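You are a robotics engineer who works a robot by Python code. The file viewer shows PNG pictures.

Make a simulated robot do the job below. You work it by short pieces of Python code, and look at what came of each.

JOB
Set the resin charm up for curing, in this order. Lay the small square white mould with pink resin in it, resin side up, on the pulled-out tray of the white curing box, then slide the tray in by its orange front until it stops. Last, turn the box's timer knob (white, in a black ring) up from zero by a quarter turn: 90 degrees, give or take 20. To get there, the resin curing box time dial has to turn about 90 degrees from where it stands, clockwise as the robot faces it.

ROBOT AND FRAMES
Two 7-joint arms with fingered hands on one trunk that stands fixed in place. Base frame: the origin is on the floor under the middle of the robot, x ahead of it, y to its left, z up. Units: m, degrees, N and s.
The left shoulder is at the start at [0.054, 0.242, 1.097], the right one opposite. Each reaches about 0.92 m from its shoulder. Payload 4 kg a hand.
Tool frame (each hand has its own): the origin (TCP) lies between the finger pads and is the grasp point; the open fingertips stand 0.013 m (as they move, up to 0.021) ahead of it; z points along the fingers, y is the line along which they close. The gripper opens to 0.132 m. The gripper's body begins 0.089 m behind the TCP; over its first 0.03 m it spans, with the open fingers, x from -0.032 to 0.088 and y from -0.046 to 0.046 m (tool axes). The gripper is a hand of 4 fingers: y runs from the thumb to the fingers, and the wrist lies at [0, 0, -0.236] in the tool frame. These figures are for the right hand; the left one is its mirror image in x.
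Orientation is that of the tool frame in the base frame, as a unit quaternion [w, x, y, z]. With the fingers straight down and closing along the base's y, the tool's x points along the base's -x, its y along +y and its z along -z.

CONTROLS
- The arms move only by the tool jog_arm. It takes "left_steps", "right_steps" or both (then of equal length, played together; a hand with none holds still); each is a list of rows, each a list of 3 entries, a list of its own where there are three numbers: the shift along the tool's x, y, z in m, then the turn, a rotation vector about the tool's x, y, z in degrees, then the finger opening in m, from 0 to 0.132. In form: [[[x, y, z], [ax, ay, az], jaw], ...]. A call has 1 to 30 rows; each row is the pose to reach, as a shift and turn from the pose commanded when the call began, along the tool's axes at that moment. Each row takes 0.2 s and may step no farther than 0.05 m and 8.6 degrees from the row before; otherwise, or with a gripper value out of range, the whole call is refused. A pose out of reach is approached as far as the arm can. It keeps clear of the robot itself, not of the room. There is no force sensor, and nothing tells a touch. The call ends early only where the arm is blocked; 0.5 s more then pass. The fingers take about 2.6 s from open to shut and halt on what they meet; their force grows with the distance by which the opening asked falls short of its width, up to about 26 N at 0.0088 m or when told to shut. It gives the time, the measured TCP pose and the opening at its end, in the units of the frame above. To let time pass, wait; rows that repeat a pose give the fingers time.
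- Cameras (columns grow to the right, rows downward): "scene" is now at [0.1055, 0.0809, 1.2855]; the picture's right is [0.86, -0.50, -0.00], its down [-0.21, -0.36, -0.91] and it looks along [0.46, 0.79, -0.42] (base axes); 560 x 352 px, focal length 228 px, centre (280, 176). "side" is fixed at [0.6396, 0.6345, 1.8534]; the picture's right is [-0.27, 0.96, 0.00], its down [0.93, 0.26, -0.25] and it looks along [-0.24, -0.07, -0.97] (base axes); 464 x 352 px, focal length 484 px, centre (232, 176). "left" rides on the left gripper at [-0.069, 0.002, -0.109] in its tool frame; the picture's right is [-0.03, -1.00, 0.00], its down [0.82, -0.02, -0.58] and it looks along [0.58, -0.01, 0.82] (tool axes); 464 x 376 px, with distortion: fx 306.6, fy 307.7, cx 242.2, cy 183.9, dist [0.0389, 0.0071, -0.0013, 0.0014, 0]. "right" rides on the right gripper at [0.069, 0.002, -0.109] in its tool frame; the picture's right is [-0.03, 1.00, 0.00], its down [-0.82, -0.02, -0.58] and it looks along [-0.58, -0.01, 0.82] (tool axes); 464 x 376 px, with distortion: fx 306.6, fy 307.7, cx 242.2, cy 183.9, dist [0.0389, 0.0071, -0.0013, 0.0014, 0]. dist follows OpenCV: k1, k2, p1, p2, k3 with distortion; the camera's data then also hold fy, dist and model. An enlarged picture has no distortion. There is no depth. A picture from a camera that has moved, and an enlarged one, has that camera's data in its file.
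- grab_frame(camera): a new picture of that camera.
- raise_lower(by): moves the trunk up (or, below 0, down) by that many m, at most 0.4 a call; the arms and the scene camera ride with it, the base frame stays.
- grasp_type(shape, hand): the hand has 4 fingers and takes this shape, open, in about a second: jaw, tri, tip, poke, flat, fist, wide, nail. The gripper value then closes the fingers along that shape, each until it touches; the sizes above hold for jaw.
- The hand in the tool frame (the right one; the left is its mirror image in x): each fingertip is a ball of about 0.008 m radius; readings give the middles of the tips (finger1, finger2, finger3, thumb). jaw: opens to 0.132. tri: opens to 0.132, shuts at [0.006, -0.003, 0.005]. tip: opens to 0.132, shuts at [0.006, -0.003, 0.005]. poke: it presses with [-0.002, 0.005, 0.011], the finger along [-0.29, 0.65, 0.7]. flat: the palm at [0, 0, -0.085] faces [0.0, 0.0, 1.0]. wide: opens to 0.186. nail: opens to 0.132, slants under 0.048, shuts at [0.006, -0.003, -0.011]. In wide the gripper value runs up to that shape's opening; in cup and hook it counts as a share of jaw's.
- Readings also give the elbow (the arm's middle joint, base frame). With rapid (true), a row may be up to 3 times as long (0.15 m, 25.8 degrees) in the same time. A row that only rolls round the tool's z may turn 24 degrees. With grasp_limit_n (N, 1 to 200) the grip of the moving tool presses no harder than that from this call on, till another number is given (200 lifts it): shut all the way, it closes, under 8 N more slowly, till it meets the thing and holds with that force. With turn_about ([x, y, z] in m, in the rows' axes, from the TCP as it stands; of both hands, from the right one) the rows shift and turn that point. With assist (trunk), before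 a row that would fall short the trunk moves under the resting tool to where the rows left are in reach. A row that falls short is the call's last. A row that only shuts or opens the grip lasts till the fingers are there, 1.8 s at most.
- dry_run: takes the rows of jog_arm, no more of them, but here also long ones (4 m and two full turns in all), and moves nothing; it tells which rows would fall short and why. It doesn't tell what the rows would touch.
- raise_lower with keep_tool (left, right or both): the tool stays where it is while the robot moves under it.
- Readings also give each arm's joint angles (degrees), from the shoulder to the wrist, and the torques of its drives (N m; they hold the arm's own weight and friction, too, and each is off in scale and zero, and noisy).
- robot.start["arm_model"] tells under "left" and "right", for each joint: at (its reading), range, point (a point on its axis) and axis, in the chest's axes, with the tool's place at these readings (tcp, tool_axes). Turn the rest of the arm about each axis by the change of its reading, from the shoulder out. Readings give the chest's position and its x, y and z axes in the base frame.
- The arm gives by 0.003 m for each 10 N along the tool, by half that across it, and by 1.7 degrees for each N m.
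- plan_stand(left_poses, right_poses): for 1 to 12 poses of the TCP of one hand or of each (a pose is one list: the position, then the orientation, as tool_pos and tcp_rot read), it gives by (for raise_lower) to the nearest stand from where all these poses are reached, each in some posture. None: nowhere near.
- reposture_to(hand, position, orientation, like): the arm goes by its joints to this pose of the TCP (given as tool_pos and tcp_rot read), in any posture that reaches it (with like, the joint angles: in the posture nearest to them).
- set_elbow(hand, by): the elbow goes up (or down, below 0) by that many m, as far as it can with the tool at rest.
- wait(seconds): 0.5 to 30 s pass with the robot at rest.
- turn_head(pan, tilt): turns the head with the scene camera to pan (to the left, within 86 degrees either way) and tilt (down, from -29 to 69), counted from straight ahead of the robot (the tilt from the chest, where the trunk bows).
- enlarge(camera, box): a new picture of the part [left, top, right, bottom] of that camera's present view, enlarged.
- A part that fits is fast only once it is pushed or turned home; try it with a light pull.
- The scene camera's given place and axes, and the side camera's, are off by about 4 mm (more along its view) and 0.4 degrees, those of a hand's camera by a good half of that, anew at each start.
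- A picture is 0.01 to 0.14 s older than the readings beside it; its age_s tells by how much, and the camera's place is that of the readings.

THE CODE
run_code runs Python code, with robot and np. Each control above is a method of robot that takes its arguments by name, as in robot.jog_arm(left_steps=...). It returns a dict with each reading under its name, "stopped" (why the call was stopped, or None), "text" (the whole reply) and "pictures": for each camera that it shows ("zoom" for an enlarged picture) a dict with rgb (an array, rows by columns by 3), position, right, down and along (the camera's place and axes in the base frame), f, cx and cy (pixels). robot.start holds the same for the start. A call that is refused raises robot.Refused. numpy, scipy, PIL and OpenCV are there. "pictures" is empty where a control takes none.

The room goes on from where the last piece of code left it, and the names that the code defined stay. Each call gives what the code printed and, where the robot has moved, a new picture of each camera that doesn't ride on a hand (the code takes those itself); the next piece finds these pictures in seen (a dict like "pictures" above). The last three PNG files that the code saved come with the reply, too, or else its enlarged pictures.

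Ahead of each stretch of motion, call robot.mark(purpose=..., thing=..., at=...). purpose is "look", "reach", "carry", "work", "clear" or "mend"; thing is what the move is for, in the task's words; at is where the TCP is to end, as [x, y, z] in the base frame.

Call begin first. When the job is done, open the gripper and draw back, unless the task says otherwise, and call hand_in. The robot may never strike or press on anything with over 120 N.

Request:
begin()

```text
The code runs in /workdir/runs/start0.
clock: 0.0
left_tool_pos: [0.3057, 0.4442, 1.1735]
left_tcp_rot: [0.0, 0.0, 1.0, 0.0]
left_gripper_width: 0.132
left_shape: jaw
left_fingertips: [[-0.018, 0.0738, 0.0057], [0.0184, 0.0743, 0.0046], [0.0179, -0.0741, 0.0048], [-0.0178, -0.0743, 0.0058]]
left_joint angles: [27.4, 121.4, 12.1, 108.0, -49.0, 108.9, -67.1]
left_joint torques: [5.2, 12.16, 5.79, -4.48, 0.05, -0.08, 0.05]
left_elbow: [0.0205, 0.5404, 1.288]
right_tool_pos: [0.4638, 0.0864, 1.2315]
right_tcp_rot: [0.0, 0.0, 1.0, 0.0]
right_gripper_width: 0.1319
right_shape: jaw
right_fingertips: [[0.018, 0.0747, 0.0052], [-0.0178, 0.0732, 0.0047], [-0.0174, -0.074, 0.005], [0.0184, -0.0745, 0.0054]]
right_joint angles: [136.2, -7.3, -82.1, 49.4, 120.0, -115.2, -23.8]
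right_joint torques: [15.84, 4.74, 2.85, -1.16, 0.01, 0.19, 0.22]
right_elbow: [0.3228, -0.1656, 1.317]
trunk travel left (down, up): [-0.325, 0.43]
chest position: [0.035, 0.0002, 1.0985]
chest axes: [[0.9913, 0.0, -0.1315], [0.0, 1.0, -0.0001], [0.1315, 0.0001, 0.9913]]
head pan, tilt: [59.9, 24.6]
at 0 s; pictures: scene, side
```

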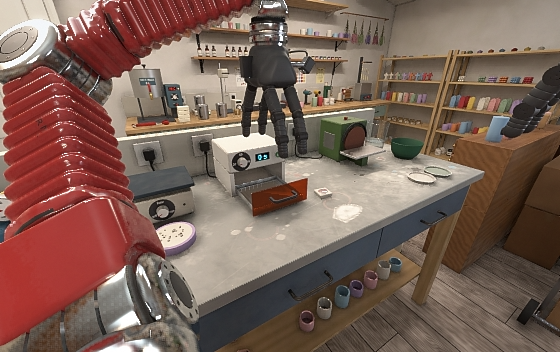

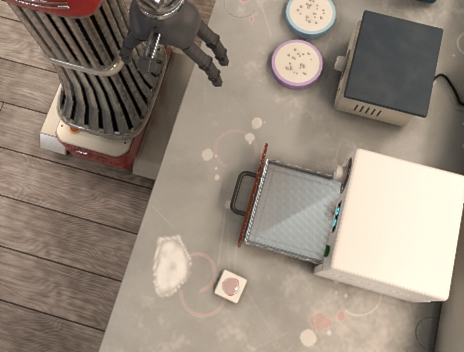

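```python
print(robot.start.keys())
for k,v in robot.start['pictures'].items():
    print(k,{a:b for a,b in v.items() if a!='rgb'})
print(robot.start['arm_model'])
from PIL import Image
def save(p,name,scale=1):
    im=Image.fromarray(p['rgb'])
    if scale!=1: im=im.resize((int(im.width*scale),int(im.height*scale)),Image.LANCZOS)
    im.save(name)
z1=robot.enlarge(camera='scene',box=[200,125,340,225])['pictures']['zoom']
z2=robot.enlarge(camera='side',box=[200,130,380,320])['pictures']['zoom']
z3=robot.enlarge(camera='side',box=[200,256,260,316])['pictures']['zoom']
for z in (z1,z2,z3): print(z['rgb'].shape,{a:b for a,b in z.items() if a!='rgb'})
```

```text
dict_keys(['stopped', 'text', 'clock', 'left_tool_pos', 'left_tcp_rot', 'left_gripper_width', 'left_shape', 'left_fingertips', 'left_joint angles', 'left_joint torques', 'left_elbow', 'right_tool_pos', 'right_tcp_rot', 'right_gripper_width', 'right_shape', 'right_fingertips', 'right_joint angles', 'right_joint torques', 'right_elbow', 'trunk travel left (down, up)', 'chest position', 'chest axes', 'head pan, tilt', 'pictures', 'arm_model'])
scene {'position': array([0.1055, 0.0809, 1.2855]), 'right': array([ 8.647e-01, -5.023e-01, -6.000e-04]), 'down': array([-0.2098, -0.3602, -0.909 ]), 'along': array([ 0.4563,  0.7861, -0.4169]), 'f': 228.2, 'cx': 280.0, 'cy': 176.0, 'age_s': 0.027}
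right {'position': array([0.3945, 0.0883, 1.3401]), 'right': array([ 2.730e-02,  9.997e-01, -9.000e-04]), 'down': array([ 0.8164, -0.0218,  0.5771]), 'along': array([ 0.5769, -0.0165, -0.8166]), 'f': 306.6, 'cx': 242.2, 'cy': 183.9, 'fy': 307.7, 'dist': array([ 0.0389,  0.0071, -0.0013,  0.0014,  0.    ]), 'model': 'radial', 'age_s': 0.033}
left {'position': array([0.3755, 0.4461, 1.2805]), 'right': array([ 0.0254, -0.9997, -0.0013]), 'down': array([-0.8158, -0.0215,  0.5779]), 'along': array([-0.5777, -0.0137, -0.816 ]), 'f': 306.6, 'cx': 242.2, 'cy': 183.9, 'fy': 307.7, 'dist': array([ 0.0389,  0.0071, -0.0013,  0.0014,  0.    ]), 'model': 'radial', 'age_s': 0.035}
side {'position': array([0.6396, 0.6345, 1.8534]), 'right': array([-0.273,  0.962,  0.   ]), 'down': array([ 0.9303,  0.264 , -0.2545]), 'along': array([-0.2448, -0.0695, -0.9671]), 'f': 483.6, 'cx': 232.0, 'cy': 176.0, 'age_s': 0.048}
{'left': {'at': [27.38, 121.45, 12.07, 108.03, -48.96, 108.88, -67.14], 'range': [[-66.0, 170.0], [-23.0, 147.0], [-147.0, 147.0], [2.0, 144.0], [-164.0, 164.0], [-115.0, 115.0], [-172.0, 172.0]], 'point': [[0.019, 0.1703, 0.0014], [0.019, 0.2423, 0.0014], [-0.0065, 0.3328, 0.0506], [-0.0417, 0.5406, 0.184], [0.0446, 0.5262, 0.2489], [0.227, 0.4445, 0.3455], [0.2342, 0.4445, 0.291]], 'axis': [[0.0, -1.0, -0.0001], [0.8877, 0.0, 0.4605], [0.2402, -0.8531, -0.4632], [0.5697, 0.5102, -0.6442], [-0.8217, 0.3677, -0.4354], [0.3852, 0.9214, 0.0512], [-0.1316, -0.0001, 0.9913]], 'slides': [False, False, False, False, False, False, False], 'tcp': [0.2581, 0.4446, 0.1112], 'tool_axes': [[-0.9913, 0.0001, -0.1316], [0.0001, 1.0, 0.0001], [0.1316, 0.0001, -0.9913]]}, 'right': {'at': [136.25, -7.27, -82.08, 49.35, 119.95, -115.22, -23.76], 'range': [[-66.0, 170.0], [-23.0, 147.0], [-147.0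, 147.0], [2.0, 144.0], [-164.0, 164.0], [-115.0, 115.0], [-172.0, 172.0]], 'point': [[0.019, -0.1705, 0.0014], [0.019, -0.2425, 0.0014], [0.0918, -0.2291, 0.0775], [0.2557, -0.1674, 0.2551], [0.3073, -0.0977, 0.3209], [0.3751, 0.086, 0.4254], [0.3823, 0.086, 0.3708]], 'axis': [[0.0, -1.0, -0.0001], [0.7228, 0.0001, -0.6911], [0.6855, 0.1265, 0.717], [-0.7039, -0.1368, 0.6971], [0.3052, 0.8279, 0.4706], [0.9072, -0.4031, 0.1207], [0.1319, 0.0001, -0.9913]], 'slides': [False, False, False, False, False, False, False], 'tcp': [0.4063, 0.086, 0.1911], 'tool_axes': [[-0.9913, 0.0002, -0.1319], [0.0002, 1.0, 0.0001], [0.1319, 0.0001, -0.9913]]}}
(352, 560, 3) {'position': array([0.1055, 0.0809, 1.2855]), 'right': array([ 8.647e-01, -5.023e-01, -6.000e-04]), 'down': array([-0.2098, -0.3602, -0.909 ]), 'along': array([ 0.4563,  0.7861, -0.4169]), 'f': 803.4, 'cx': 315.2, 'cy': 179.5, 'age_s': 0.027}
(352, 464, 3) {'position': array([0.6396, 0.6345, 1.8534]), 'right': array([-0.273,  0.962,  0.   ]), 'down': array([ 0.9303,  0.264 , -0.2545]), 'along': array([-0.2448, -0.0695, -0.9671]), 'f': 895.9, 'cx': 124.5, 'cy': 85.2, 'age_s': 0.048}
(352, 464, 3) {'position': array([0.6396, 0.6345, 1.8534]), 'right': array([-0.273,  0.962,  0.   ]), 'down': array([ 0.9303,  0.264 , -0.2545]), 'along': array([-0.2448, -0.0695, -0.9671]), 'f': 2836.9, 'cx': 243.7, 'cy': -469.3, 'age_s': 0.048}
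at 0 s; pictures: 002_zoom.png, 003_zoom.png, 004_zoom.png
```

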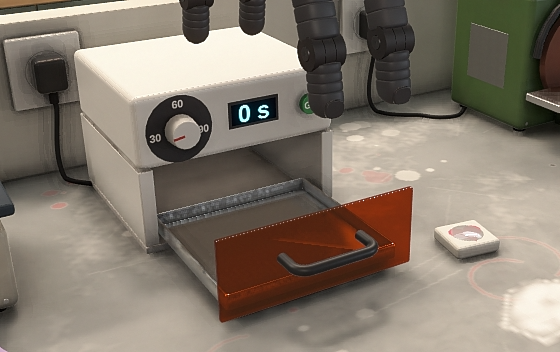

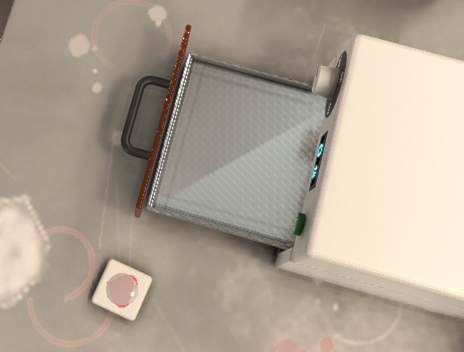

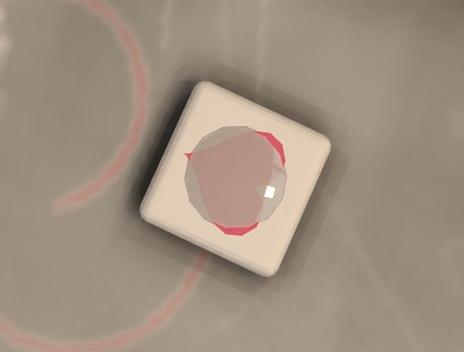

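```python
S1=z1;D2=z2;D3=z3
Sm=robot.enlarge(camera='scene',box=[300,177,356,212])['pictures']['zoom']
Sk=robot.enlarge(camera='scene',box=[215,140,285,184])['pictures']['zoom']
St=robot.enlarge(camera='scene',box=[228,166,318,222])['pictures']['zoom']
for z in (Sm,Sk,St): print(z['rgb'].shape,{a:b for a,b in z.items() if a!='rgb'})
save(Sm,'a.png',2);save(Sk,'b.png',2);save(St,'c.png',2)
```

```text
(352, 560, 3) {'position': array([0.1055, 0.0809, 1.2855]), 'right': array([ 8.647e-01, -5.023e-01, -6.000e-04]), 'down': array([-0.2098, -0.3602, -0.909 ]), 'along': array([ 0.4563,  0.7861, -0.4169]), 'f': 2282.3, 'cx': -200.0, 'cy': -9.0, 'age_s': 0.027}
(352, 560, 3) {'position': array([0.1055, 0.0809, 1.2855]), 'right': array([ 8.647e-01, -5.023e-01, -6.000e-04]), 'down': array([-0.2098, -0.3602, -0.909 ]), 'along': array([ 0.4563,  0.7861, -0.4169]), 'f': 1825.9, 'cx': 520.0, 'cy': 288.0, 'age_s': 0.027}
(352, 560, 3) {'position': array([0.1055, 0.0809, 1.2855]), 'right': array([ 8.647e-01, -5.023e-01, -6.000e-04]), 'down': array([-0.2098, -0.3602, -0.909 ]), 'along': array([ 0.4563,  0.7861, -0.4169]), 'f': 1420.1, 'cx': 323.6, 'cy': 64.0, 'age_s': 0.027}
at 0 s; pictures: a.png, b.png, c.png
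```

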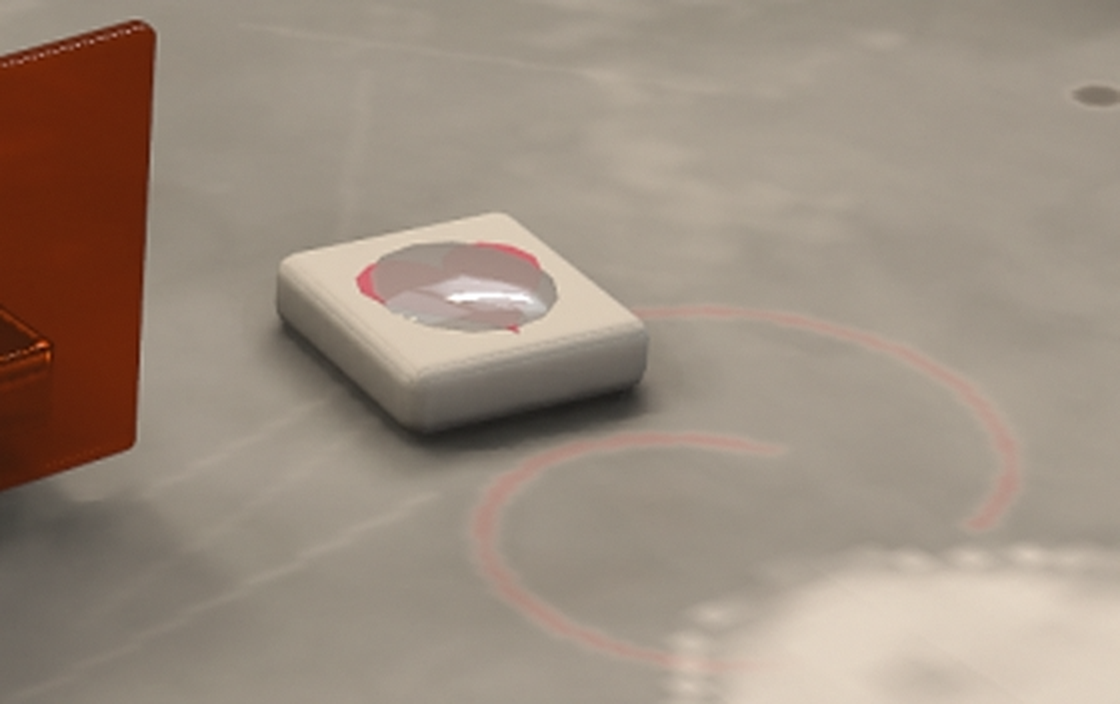

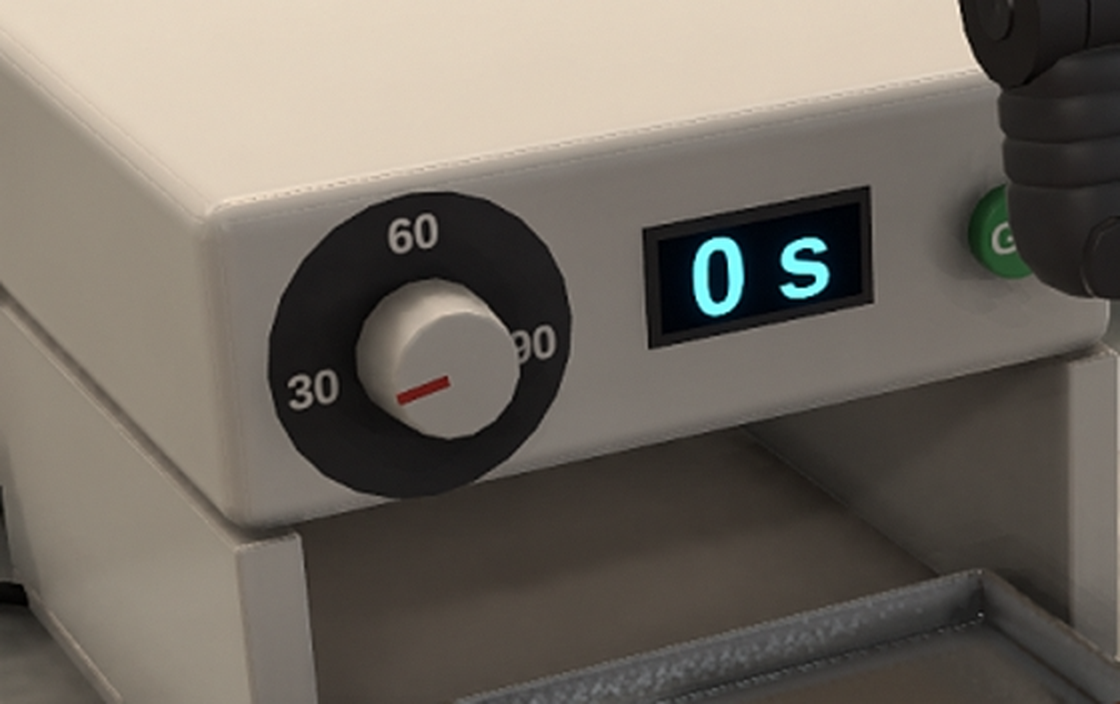

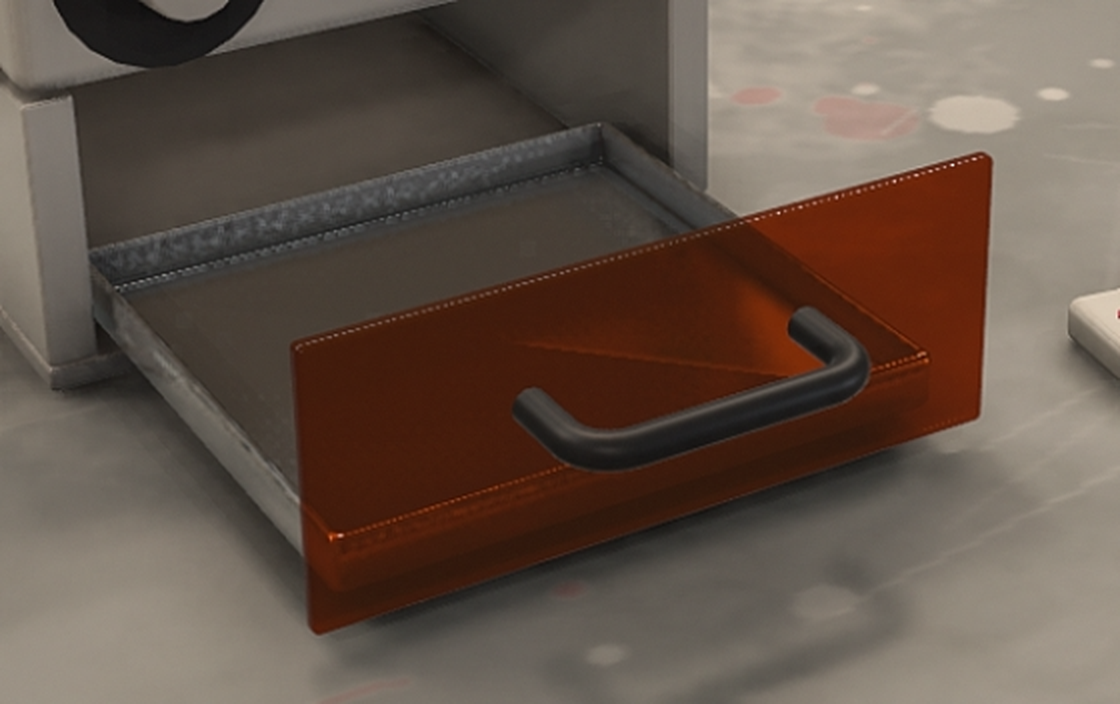

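```python
Dk=robot.enlarge(camera='side',box=[300,140,380,201])['pictures']['zoom']
Dt=robot.enlarge(camera='side',box=[210,135,370,270])['pictures']['zoom']
for z in (Dk,Dt): print(z['rgb'].shape,{a:b for a,b in z.items() if a!='rgb'})
save(Dk,'a.png',2);save(Dt,'b.png',2.5)
L=robot.grab_frame(camera='left')['pictures']['left']; save(L,'c.png',2)
```

```text
(352, 464, 3) {'position': array([0.6396, 0.6345, 1.8534]), 'right': array([-0.273,  0.962,  0.   ]), 'down': array([ 0.9303,  0.264 , -0.2545]), 'along': array([-0.2448, -0.0695, -0.9671]), 'f': 2790.4, 'cx': -391.2, 'cy': 207.7, 'age_s': 0.048}
(352, 464, 3) {'position': array([0.6396, 0.6345, 1.8534]), 'right': array([-0.273,  0.962,  0.   ]), 'down': array([ 0.9303,  0.264 , -0.2545]), 'along': array([-0.2448, -0.0695, -0.9671]), 'f': 1260.8, 'cx': 80.8, 'cy': 106.9, 'age_s': 0.048}
at 0 s; pictures: a.png, b.png, c.png
```

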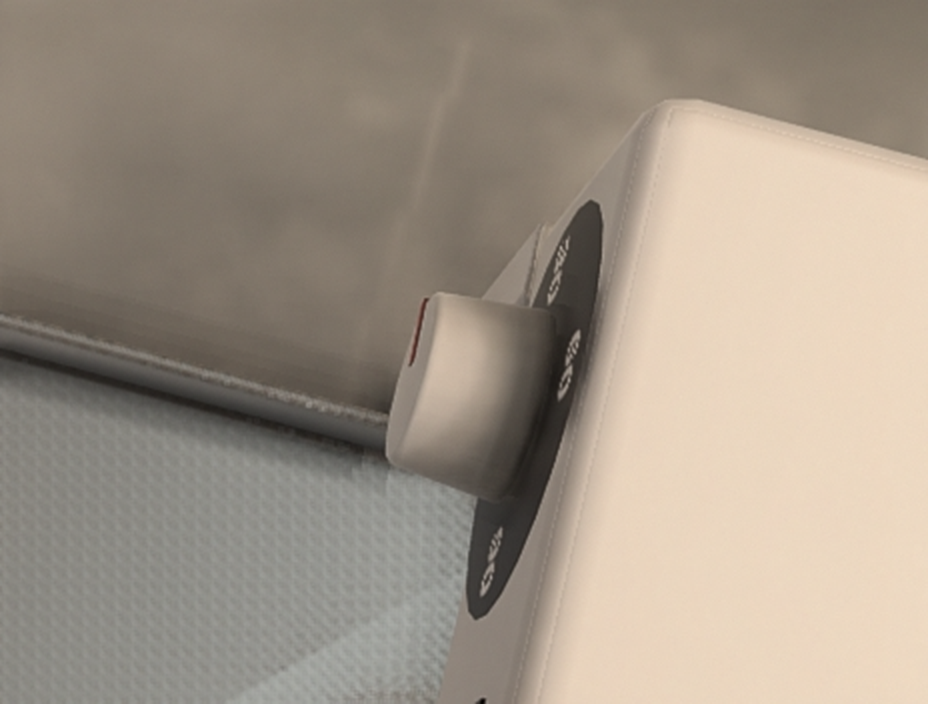

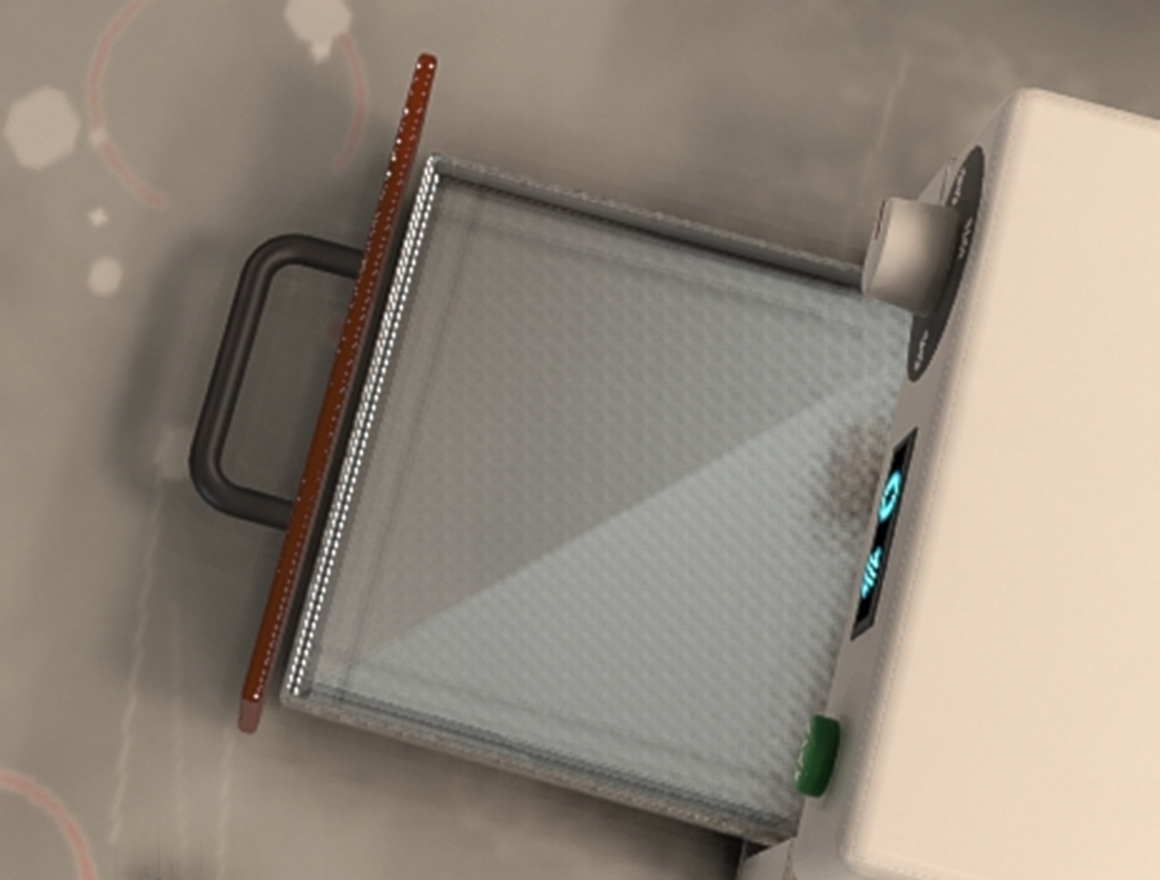

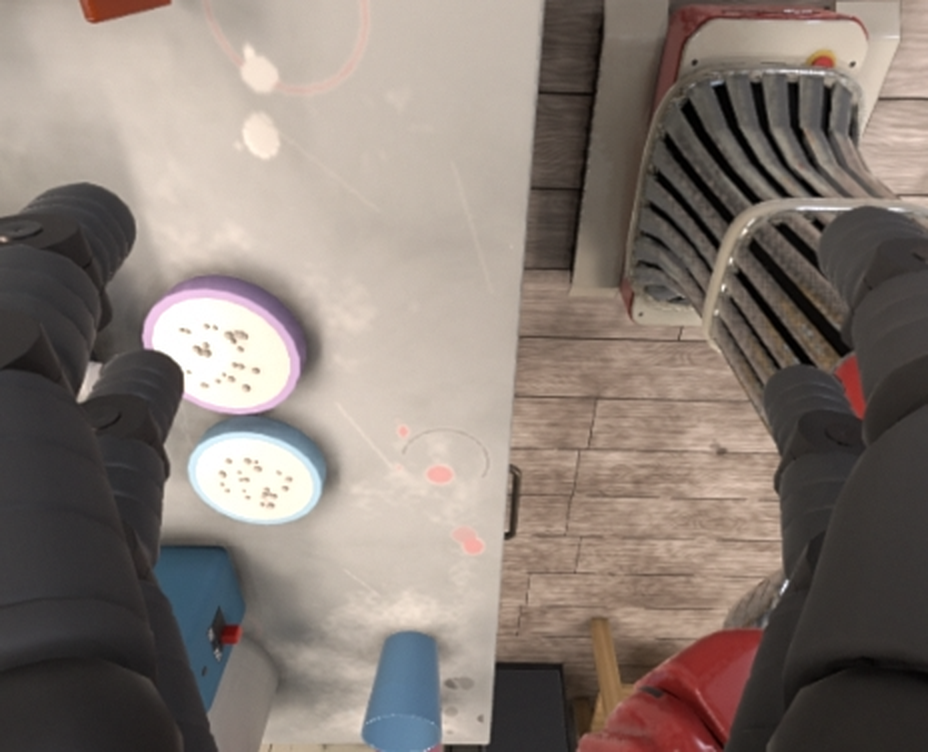

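```python
import cv2
from scipy.spatial.transform import Rotation as Rot
np.set_printoptions(precision=4,suppress=True)
def ray(p,u,v,s=1):
    u=(u+0.5)/s-0.5 if False else u/s; v=v/s
    if 'dist' in p and p.get('dist') is not None:
        K=np.array([[p['f'],0,p['cx']],[0,p.get('fy',p['f']),p['cy']],[0,0,1]])
        x,y=cv2.undistortPoints(np.array([[[u,v]]],float),K,np.array(p['dist']))[0,0]
    else:
        x=(u-p['cx'])/p['f'];y=(v-p['cy'])/p['f']
    d=p['along']+x*p['right']+y*p['down']
    return np.array(p['position']),d/np.linalg.norm(d)
def tri(*rs):
    A=np.zeros((3,3));b=np.zeros(3)
    for o,d in rs:
        M=np.eye(3)-np.outer(d,d);A+=M;b+=M@o
    P=np.linalg.solve(A,b)
    return P,[round(float(np.linalg.norm(np.cross(P-o,d))),4) for o,d in rs]
def onz(r,z):
    o,d=r;return o+d*(z-o[2])/d[2]
def proj(p,P,s=1):
    q=np.array(P)-p['position'];x=q@p['right']/(q@p['along']);y=q@p['down']/(q@p['along'])
    if p.get('dist') is not None:
        k1,k2,p1,p2,k3=p['dist'];r2=x*x+y*y;f=1+k1*r2+k2*r2*r2
        x,y=x*f+2*p1*x*y+p2*(r2+2*x*x),y*f+p1*(r2+2*y*y)+2*p2*x*y
    return np.array([p['cx']+p['f']*x,p['cy']+p.get('fy',p['f'])*y])*s
pts={
'mould resin ctr':(ray(Sm,457,285,2),ray(D3,236,178)),
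'm near-left (-x,-y)':(ray(Sm,415,377,2),ray(D3,201,81)),
'm far-left':(ray(Sm,279,260,2),ray(D3,332,141)),
'm far-right':(ray(Sm,499,210,2),ray(D3,272,277)),
'm near-right':(ray(Sm,648,323,2),ray(D3,139,215)),
'front top left':(ray(St,296,343,2),ray(Dt,428,56,2.5)),
'front top right':(ray(St,987,154,2),ray(Dt,252,701,2.5)),
'front bot right':(ray(St,978,418,2),ray(Dt,246,731,2.5)),
'tray front-left rim':(ray(St,333,538,2),ray(Dt,434,158,2.5)),
'tray front-right rim':(ray(St,925,355,2),ray(Dt,290,696,2.5)),
'knob red outer':(ray(Sk,398,400,2),ray(Dk,425,299,2)),
'knob red inner':(ray(Sk,449,381,2),ray(Dk,412,365,2)),
'knob face ctr':(ray(Sk,460,374,2),ray(Dk,411,377,2)),
'60':(ray(Sk,413,233,2),ray(Dk,569,364,2)),
'30':(ray(Sk,313,389,2),ray(Dk,558,270,2)),
'90':(ray(Sk,533,345,2),ray(Dk,491,562,2)),
'box top left':(ray(Sk,213,212,2),ray(Dk,668,107,2)),
'handle left root':(ray(St,527,403,2),ray(Dt,362,262,2.5)),
'handle right root':(ray(St,803,322,2),ray(Dt,293,517,2.5)),
'handle mid':(ray(St,725,420,2),ray(Dt,230,372,2.5)),
}
for k,v in pts.items(): print(k,*tri(*v))
```

```text
mould resin ctr [0.6062 0.6267 0.893 ] [0.0049, 0.0049]
m near-left (-x,-y) [0.5794 0.6064 0.8917] [0.0043, 0.0043]
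m far-left [0.5863 0.6536 0.891 ] [0.0043, 0.0043]
m far-right [0.6333 0.6468 0.8921] [0.005, 0.005]
m near-right [0.6266 0.5992 0.8928] [0.0047, 0.0047]
front top left [0.3293 0.6198 0.964 ] [0.0048, 0.0048]
front top right [0.5287 0.6216 0.9652] [0.0046, 0.0046]
front bot right [0.5288 0.6205 0.8852] [0.004, 0.004]
tray front-left rim [0.3401 0.6293 0.9019] [0.005, 0.005]
tray front-right rim [0.5172 0.6306 0.9034] [0.0039, 0.0039]
knob red outer [0.3482 0.755  1.0009] [0.0051, 0.0051]
knob red inner [0.3599 0.7552 1.0027] [0.0053, 0.0053]
knob face ctr [0.3623 0.7553 1.0038] [0.0051, 0.0051]
60 [0.3616 0.7747 1.0291] [0.0053, 0.0053]
30 [0.3368 0.7746 0.9988] [0.0053, 0.0053]
90 [0.3868 0.7748 0.9991] [0.0052, 0.0052]
box top left [0.3206 0.7787 1.0394] [0.0055, 0.0055]
handle left root [0.3877 0.6169 0.9325] [0.0046, 0.0046]
handle right root [0.469  0.6179 0.9326] [0.0046, 0.0046]
handle mid [0.4295 0.5888 0.9294] [0.0063, 0.0063]
at 0 s; pictures: none, as the robot has not moved
```

```python
from scipy.spatial.transform import Slerp
def q2R(q): return Rot.from_quat([q[1],q[2],q[3],q[0]])
def R2q(R): x,y,z,w=R.as_quat(); return [w,x,y,z]
R0=q2R([0,0,1,0])
def ori(yaw=0,tilt=0,roll=0):
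    # tilt: fingers swing from straight down toward +y; roll about the tool's z
    return Rot.from_euler('z',yaw,degrees=True)*Rot.from_euler('x',tilt,degrees=True)*R0*Rot.from_euler('z',roll,degrees=True)
cmd={'p':np.array(robot.start['left_tool_pos']),'R':q2R(robot.start['left_tcp_rot']),'j':0.132}
def rows_of(poses,base=None):
    b=base or cmd
    return [[[float(x) for x in b['R'].inv().apply(np.array(p)-b['p'])],[float(x) for x in (b['R'].inv()*R).as_rotvec(degrees=True)],float(j)] for p,R,j in poses]
def show(r):
    print('stopped',r['stopped'],'t',r['clock'],'pos',r['left_tool_pos'],'rot',r['left_tcp_rot'],'w',r['left_gripper_width'])
    print(' q',r['left_joint angles'],'tau',r['left_joint torques'],'elbow',r['left_elbow'])
    print(' tips',r['left_fingertips'],'chest',r['chest position'])
    print(' err mm',(np.array(r['left_tool_pos'])-cmd['p'])*1000,'deg',(q2R(r['left_tcp_rot'])*cmd['R'].inv()).as_rotvec(degrees=True))
def go(poses,**k):
    global last
    r=robot.jog_arm(left_steps=rows_of(poses),**k)
    cmd['p']=np.array(poses[-1][0],float);cmd['R']=poses[-1][1];cmd['j']=poses[-1][2]
    last=r;show(r);return r
seq=[([0.606,0.627,0.98],ori(-8.7),0.08),([0.606,0.627,0.893],ori(-8.7),0.08),([0.606,0.627,1.0],ori(-8.7),0.05),
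([0.43,0.697,1.0],ori(0),0.05),([0.43,0.697,0.905],ori(0),0.05),([0.43,0.697,1.0],ori(0),0.06),
([0.43,0.57,1.0],ori(0,30),0.03),([0.43,0.58,0.94],ori(0,45),0.03),([0.43,0.74,0.94],ori(0,45),0.03),
([0.40,0.70,0.98],ori(0,65,-40),0.04),([0.362,0.71,1.0],ori(0,90,-110),0.04),([0.362,0.757,1.0],ori(0,90,-110),0.04),([0.362,0.757,1.0],ori(0,90,-65),0.04),([0.362,0.757,1.0],ori(0,90,-20),0.04),([0.362,0.66,1.0],ori(0,90,-20),0.04)]
d=robot.dry_run(left_steps=rows_of(seq));print(d['text']); print(d.keys())
```

```text
left hand would fall short: row 3 (row 3: the arm is stretched; short by 0.013 m and 0.0 degrees; another posture of the arm reaches the last pose; with assist the robot looks for a place from which the rows are in reach)
left fingertips at the last pose, as now bent (base frame): [[0.353, 0.665, 1.076], [0.319, 0.665, 1.064], [0.37, 0.665, 0.925], [0.404, 0.665, 0.937]]
dict_keys(['stopped', 'text', 'left hand would fall short', 'left fingertips at the last pose, as now bent (base frame)', 'pictures'])
at 0 s; pictures: scene, side
```

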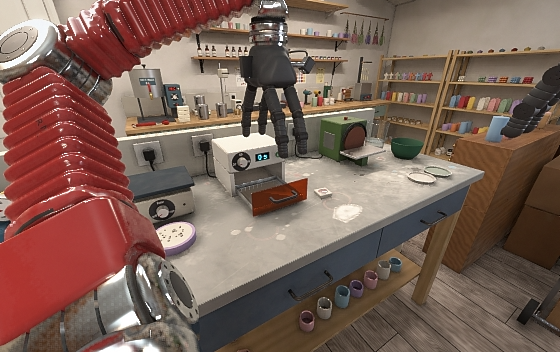

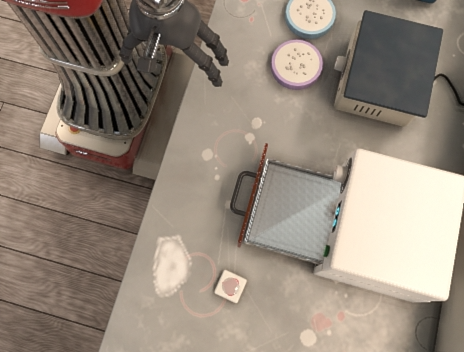

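```python
am=robot.start['arm_model']['left']
def fk(q,chest=None,axes=None):
    chest=np.array(chest if chest is not None else robot.start['chest position']);A=np.array(axes if axes is not None else robot.start['chest axes']).T
    R=np.eye(3);t=np.zeros(3);P=[]
    for i in range(7):
        p=np.array(am['point'][i]);a=np.array(am['axis'][i]);a=a/np.linalg.norm(a)
        P.append(chest+A@(R@p+t))
        Ri=Rot.from_rotvec(a*np.radians(q[i]-am['at'][i])).as_matrix()
        t=R@(p-Ri@p)+t;R=R@Ri
    return chest+A@(R@np.array(am['tcp'])+t),Rot.from_matrix(A@R@np.array(am['tool_axes']).T),P
p,R,P=fk(am['at']);print(p,R2q(R));print(np.array(P))
print(np.linalg.norm(P[3]-P[1]),np.linalg.norm(P[5]-P[3]))
for e in (2,10,20,30,40):
    q=list(am['at']);q[3]=e;_,_,P=fk(q);print(e,np.linalg.norm(P[5]-P[1]))
print(robot.plan_stand(left_poses=[list(p)+R2q(R) for p,R,j in [seq[i] for i in (0,1,2,3,4,7,8,10,11,13,14)]])['text'])
seq2=[([0.585,0.615,0.98],ori(-8.7),0.08),([0.606,0.627,0.93],ori(-8.7),0.08),seq[1],([0.603,0.625,0.93],ori(-8.7),0.05),([0.57,0.62,1.0],ori(-8.7),0.05)]+seq[3:]
d=robot.dry_run(left_steps=rows_of(seq2));print(d['text'])
```

```text
[0.3055 0.4448 1.1747] [np.float64(4.956827232226188e-05), np.float64(4.9780285545334754e-05), np.float64(0.9999999975270498), np.float64(-3.287846407209612e-06)]
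[[0.054  0.1705 1.0974]
 [0.054  0.2425 1.0974]
 [0.0352 0.333  1.1495]
 [0.0179 0.5408 1.2863]
 [0.1119 0.5264 1.3393]
 [0.3055 0.4447 1.4111]
 [0.3054 0.4447 1.3561]]
0.35497686220032376 0.3278921976941144
2 0.6810486125273166
10 0.6828690626511082
20 0.6804739887478722
30 0.6729082578140262
40 0.6602297330847025
by: None
every row is in reach
left fingertips at the last pose, as now bent (base frame): [[0.353, 0.665, 1.076], [0.319, 0.665, 1.064], [0.37, 0.665, 0.925], [0.404, 0.665, 0.937]]
at 0 s; pictures: scene, side
```

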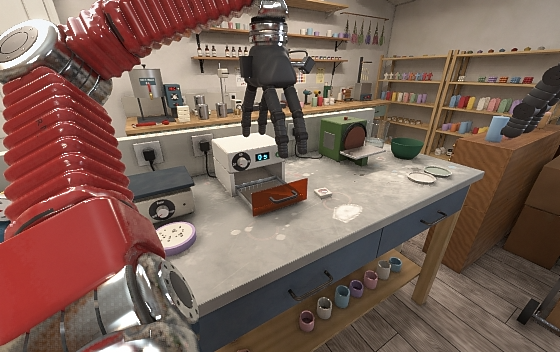

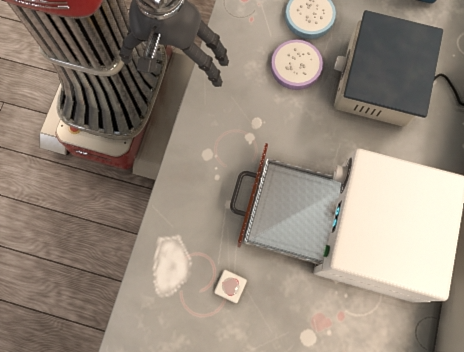

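```python
from scipy.interpolate import PchipInterpolator, CubicSpline
def path(wps,vmax=0.04,wmax=7.0,ramp=2.0,nmin=2,start=None):
    """smooth rows through waypoints (pos,R,jaw) from the commanded pose"""
    s0=start or cmd
    W=[(s0['p'],s0['R'],s0['j'])]+[(np.array(p,float),R,j) for p,R,j in wps]
    seg=[max(np.linalg.norm(b[0]-a[0])/vmax,np.degrees((a[1].inv()*b[1]).magnitude())/wmax,1e-3) for a,b in zip(W,W[1:])]
    s=np.r_[0,np.cumsum(seg)]
    P=PchipInterpolator(s,np.array([w[0] for w in W]));J=PchipInterpolator(s,[w[2] for w in W]);SL=Slerp(s,Rot.concatenate([w[1] for w in W]))
    u=np.linspace(0,s[-1],600);pp=P(u);rr=SL(u)
    ds=np.maximum(np.linalg.norm(np.diff(pp,axis=0),axis=1)/vmax,np.degrees((rr[:-1].inv()*rr[1:]).magnitude())/wmax)+1e-9
    L=np.r_[0,np.cumsum(ds)]
    n=max(nmin,int(np.ceil(L[-1]+ramp)))
    t=np.linspace(0,n,2001);v=np.minimum(1,np.minimum(t,n-t)/max(min(ramp,n/2),1e-6));c=np.r_[0,np.cumsum((v[1:]+v[:-1])/2)];c/=c[-1]
    ui=np.clip(np.interp(np.interp(np.arange(1,n+1),t,c)*L[-1],L,u),0,s[-1]);ui[-1]=s[-1]
    return [(P(x),SL(x),float(np.clip(J(x),0,0.132))) for x in ui]
def grab(c='left'): return robot.grab_frame(camera=c)['pictures'][c]
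def zoom(c,box): return robot.enlarge(camera=c,box=box)['pictures']['zoom']
ps=path([([0.58,0.614,0.99],ori(-8.7),0.085)])
print(len(ps),robot.dry_run(left_steps=rows_of(ps))['text'])
robot.mark(purpose='reach',thing='small square white mould with pink resin',at=[0.606,0.627,0.893])
r=go(ps)
L1=grab();save(L1,'a.png',2);print({a:b for a,b in L1.items() if a!='rgb'})
```

```text
12 every row is in reach
left fingertips at the last pose, as now bent (base frame): [[0.609, 0.685, 0.985], [0.573, 0.69, 0.985], [0.551, 0.544, 0.985], [0.586, 0.539, 0.985]]
stopped None t 3.5 pos [0.5803, 0.6133, 0.9904] rot [-0.002, 0.073, 0.997, 0.001] w 0.0838
 q [-46.3, 134.4, 26.1, 42.1, -47.5, 86.8, -117.3] tau [18.84, 8.27, 3.78, -5.0, 0.03, 0.02, 0.07] elbow [0.2761, 0.4833, 1.2242]
 tips [[-0.0182, 0.0502, 0.0061], [0.0185, 0.0503, 0.0062], [0.018, -0.0504, 0.006], [-0.0184, -0.0508, 0.0052]] chest [0.0354, 0.0002, 1.0983]
 err mm [ 0.3 -0.7  0.4] deg [0.1317 0.2199 0.3246]
{'position': array([0.649 , 0.6036, 1.0992]), 'right': array([-0.1231, -0.9924, -0.0038]), 'down': array([-0.8092,  0.0982,  0.5793]), 'along': array([-0.5745,  0.0744, -0.8152]), 'f': 306.6, 'cx': 242.2, 'cy': 183.9, 'fy': 307.7, 'dist': array([ 0.0389,  0.0071, -0.0013,  0.0014,  0.    ]), 'model': 'radial', 'age_s': 0.024}
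at 4 s; pictures: scene, side, a.png
```

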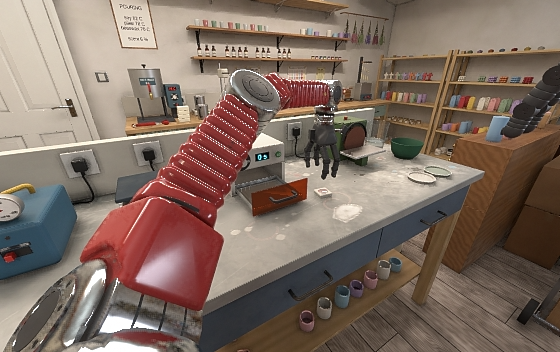

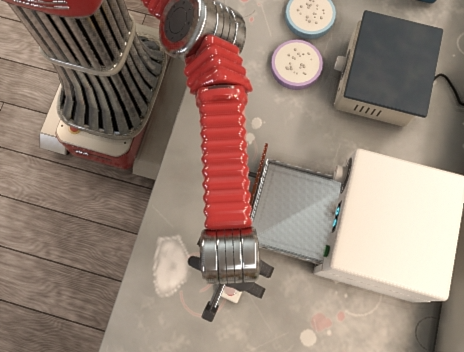

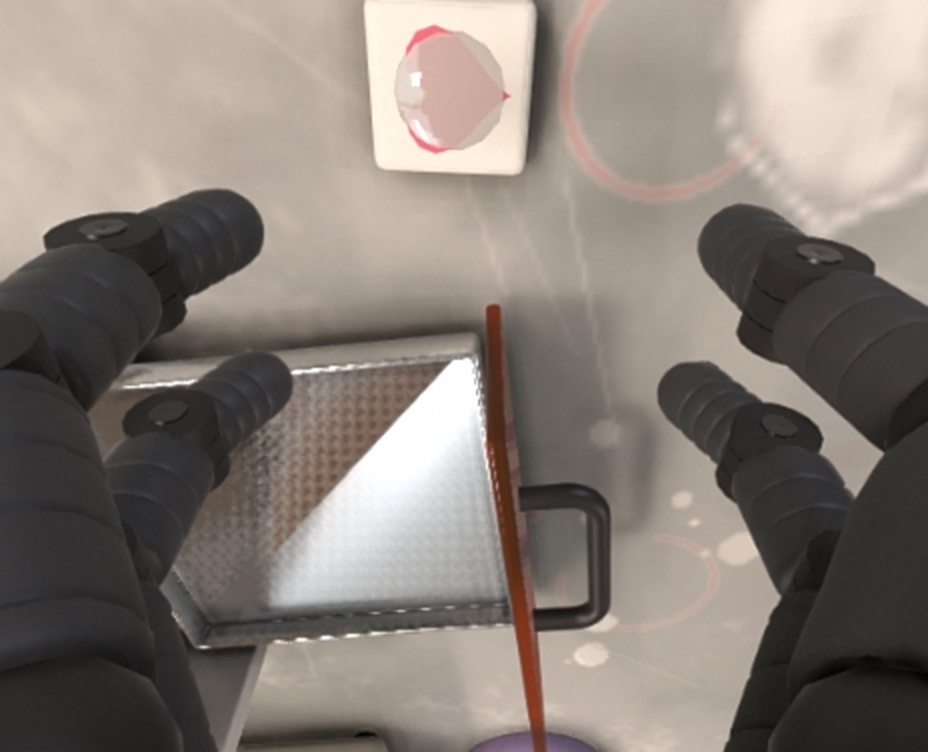

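```python
Lm=zoom('left',[160,0,310,122]);Lt=zoom('left',[200,140,400,376]);Lb=zoom('left',[40,160,300,370])
for z in (Lm,Lt,Lb): print({a:b for a,b in z.items() if a in('f','cx','cy','dist')},z['rgb'].shape)
save(Lm,'a.png',2);save(Lt,'b.png',2.5);save(Lb,'c.png',2.5)
```

```text
{'f': 952.9, 'cx': 254.4, 'cy': 565.4} (380, 464, 3)
{'f': 501.5, 'cx': 139.1, 'cy': 71.3} (380, 464, 3)
{'f': 554.2, 'cx': 359.7, 'cy': 46.1} (380, 464, 3)
at 4 s; pictures: a.png, b.png, c.png
```

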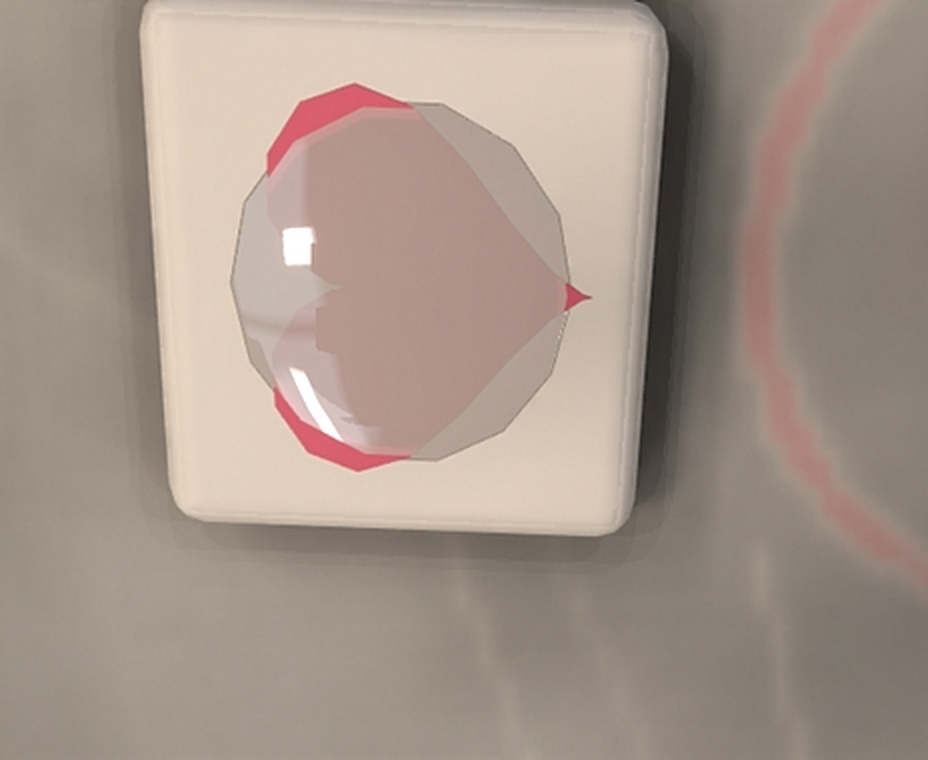

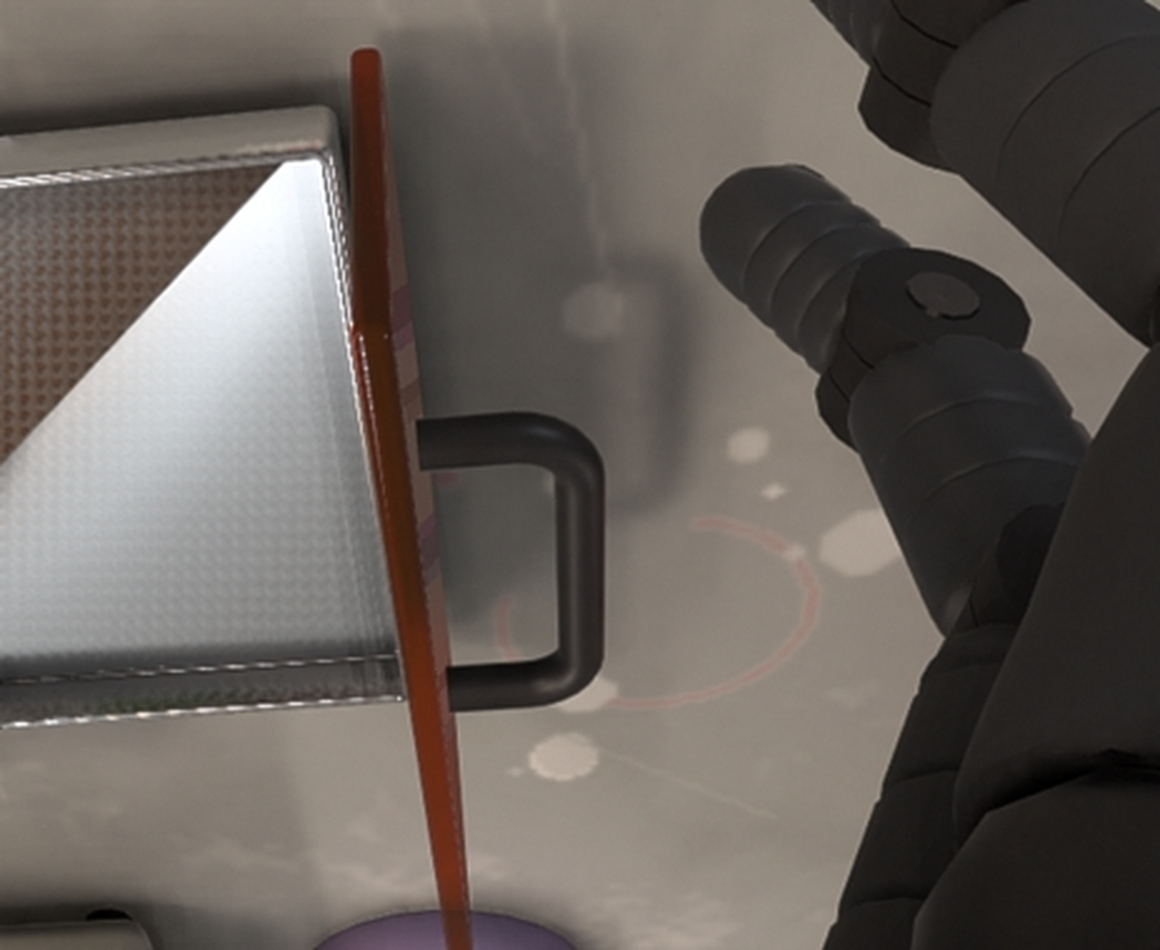

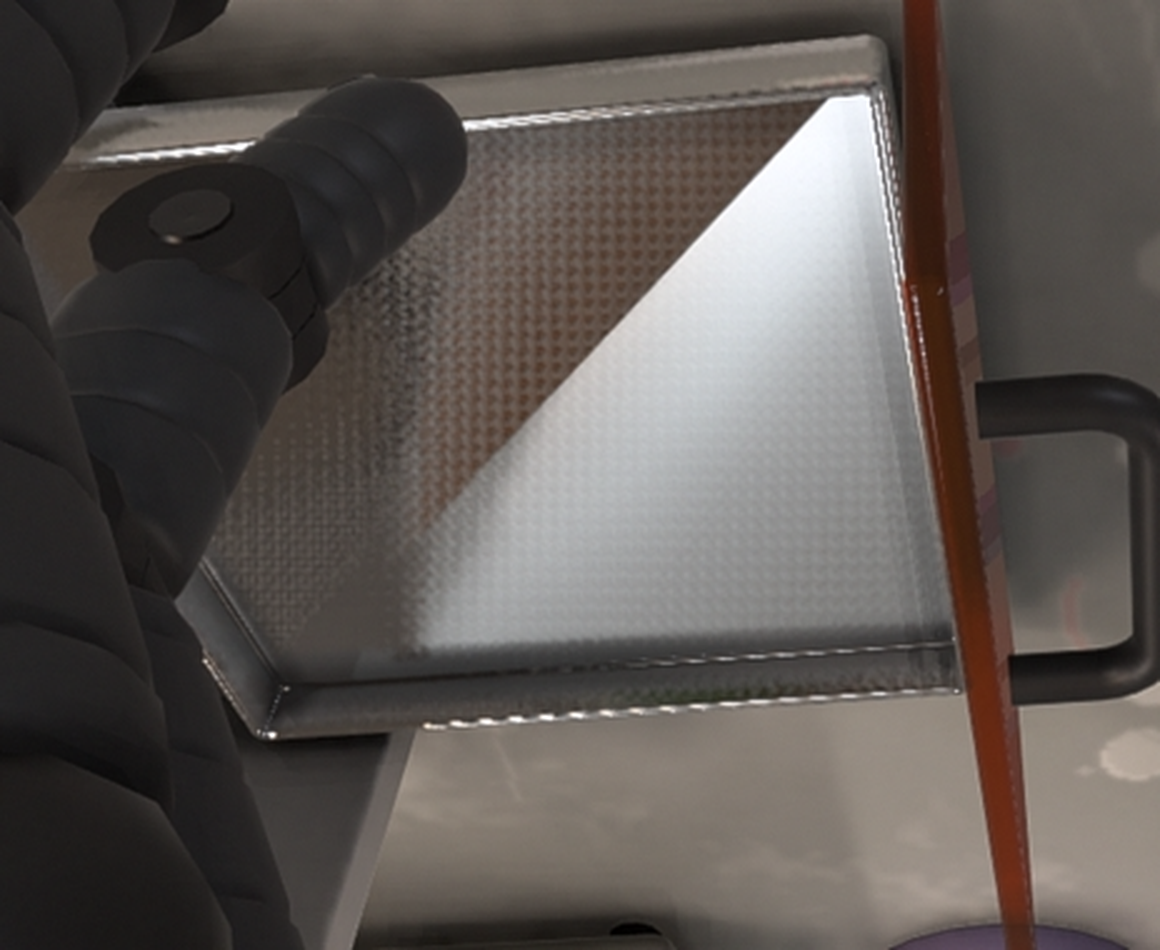

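```python
Sd=zoom('scene',[222,205,312,261]);Sf=zoom('scene',[280,140,370,200]);Dd=zoom('side',[180,105,290,188])
for z in (Sd,Sf,Dd): print({a:b for a,b in z.items() if a!='rgb'},z['rgb'].shape)
save(Sd,'a.png',2);save(Sf,'b.png',2);save(Dd,'c.png',2)
```

```text
{'position': array([0.1059, 0.0809, 1.2853]), 'right': array([ 0.8647, -0.5023, -0.0008]), 'down': array([-0.2101, -0.3602, -0.9089]), 'along': array([ 0.4562,  0.7861, -0.417 ]), 'f': 1420.1, 'cx': 360.9, 'cy': -178.7, 'age_s': 0.05} (352, 560, 3)
{'position': array([0.1059, 0.0809, 1.2853]), 'right': array([ 0.8647, -0.5023, -0.0008]), 'down': array([-0.2101, -0.3602, -0.9089]), 'along': array([ 0.4562,  0.7861, -0.417 ]), 'f': 1339.0, 'cx': 16.0, 'cy': 211.2, 'age_s': 0.05} (352, 560, 3)
{'position': array([0.6396, 0.6345, 1.8534]), 'right': array([-0.273,  0.962,  0.   ]), 'down': array([ 0.9303,  0.264 , -0.2545]), 'along': array([-0.2448, -0.0695, -0.9671]), 'f': 2039.7, 'cx': 219.3, 'cy': 300.4, 'age_s': 0.038} (352, 464, 3)
at 4 s; pictures: a.png, b.png, c.png
```

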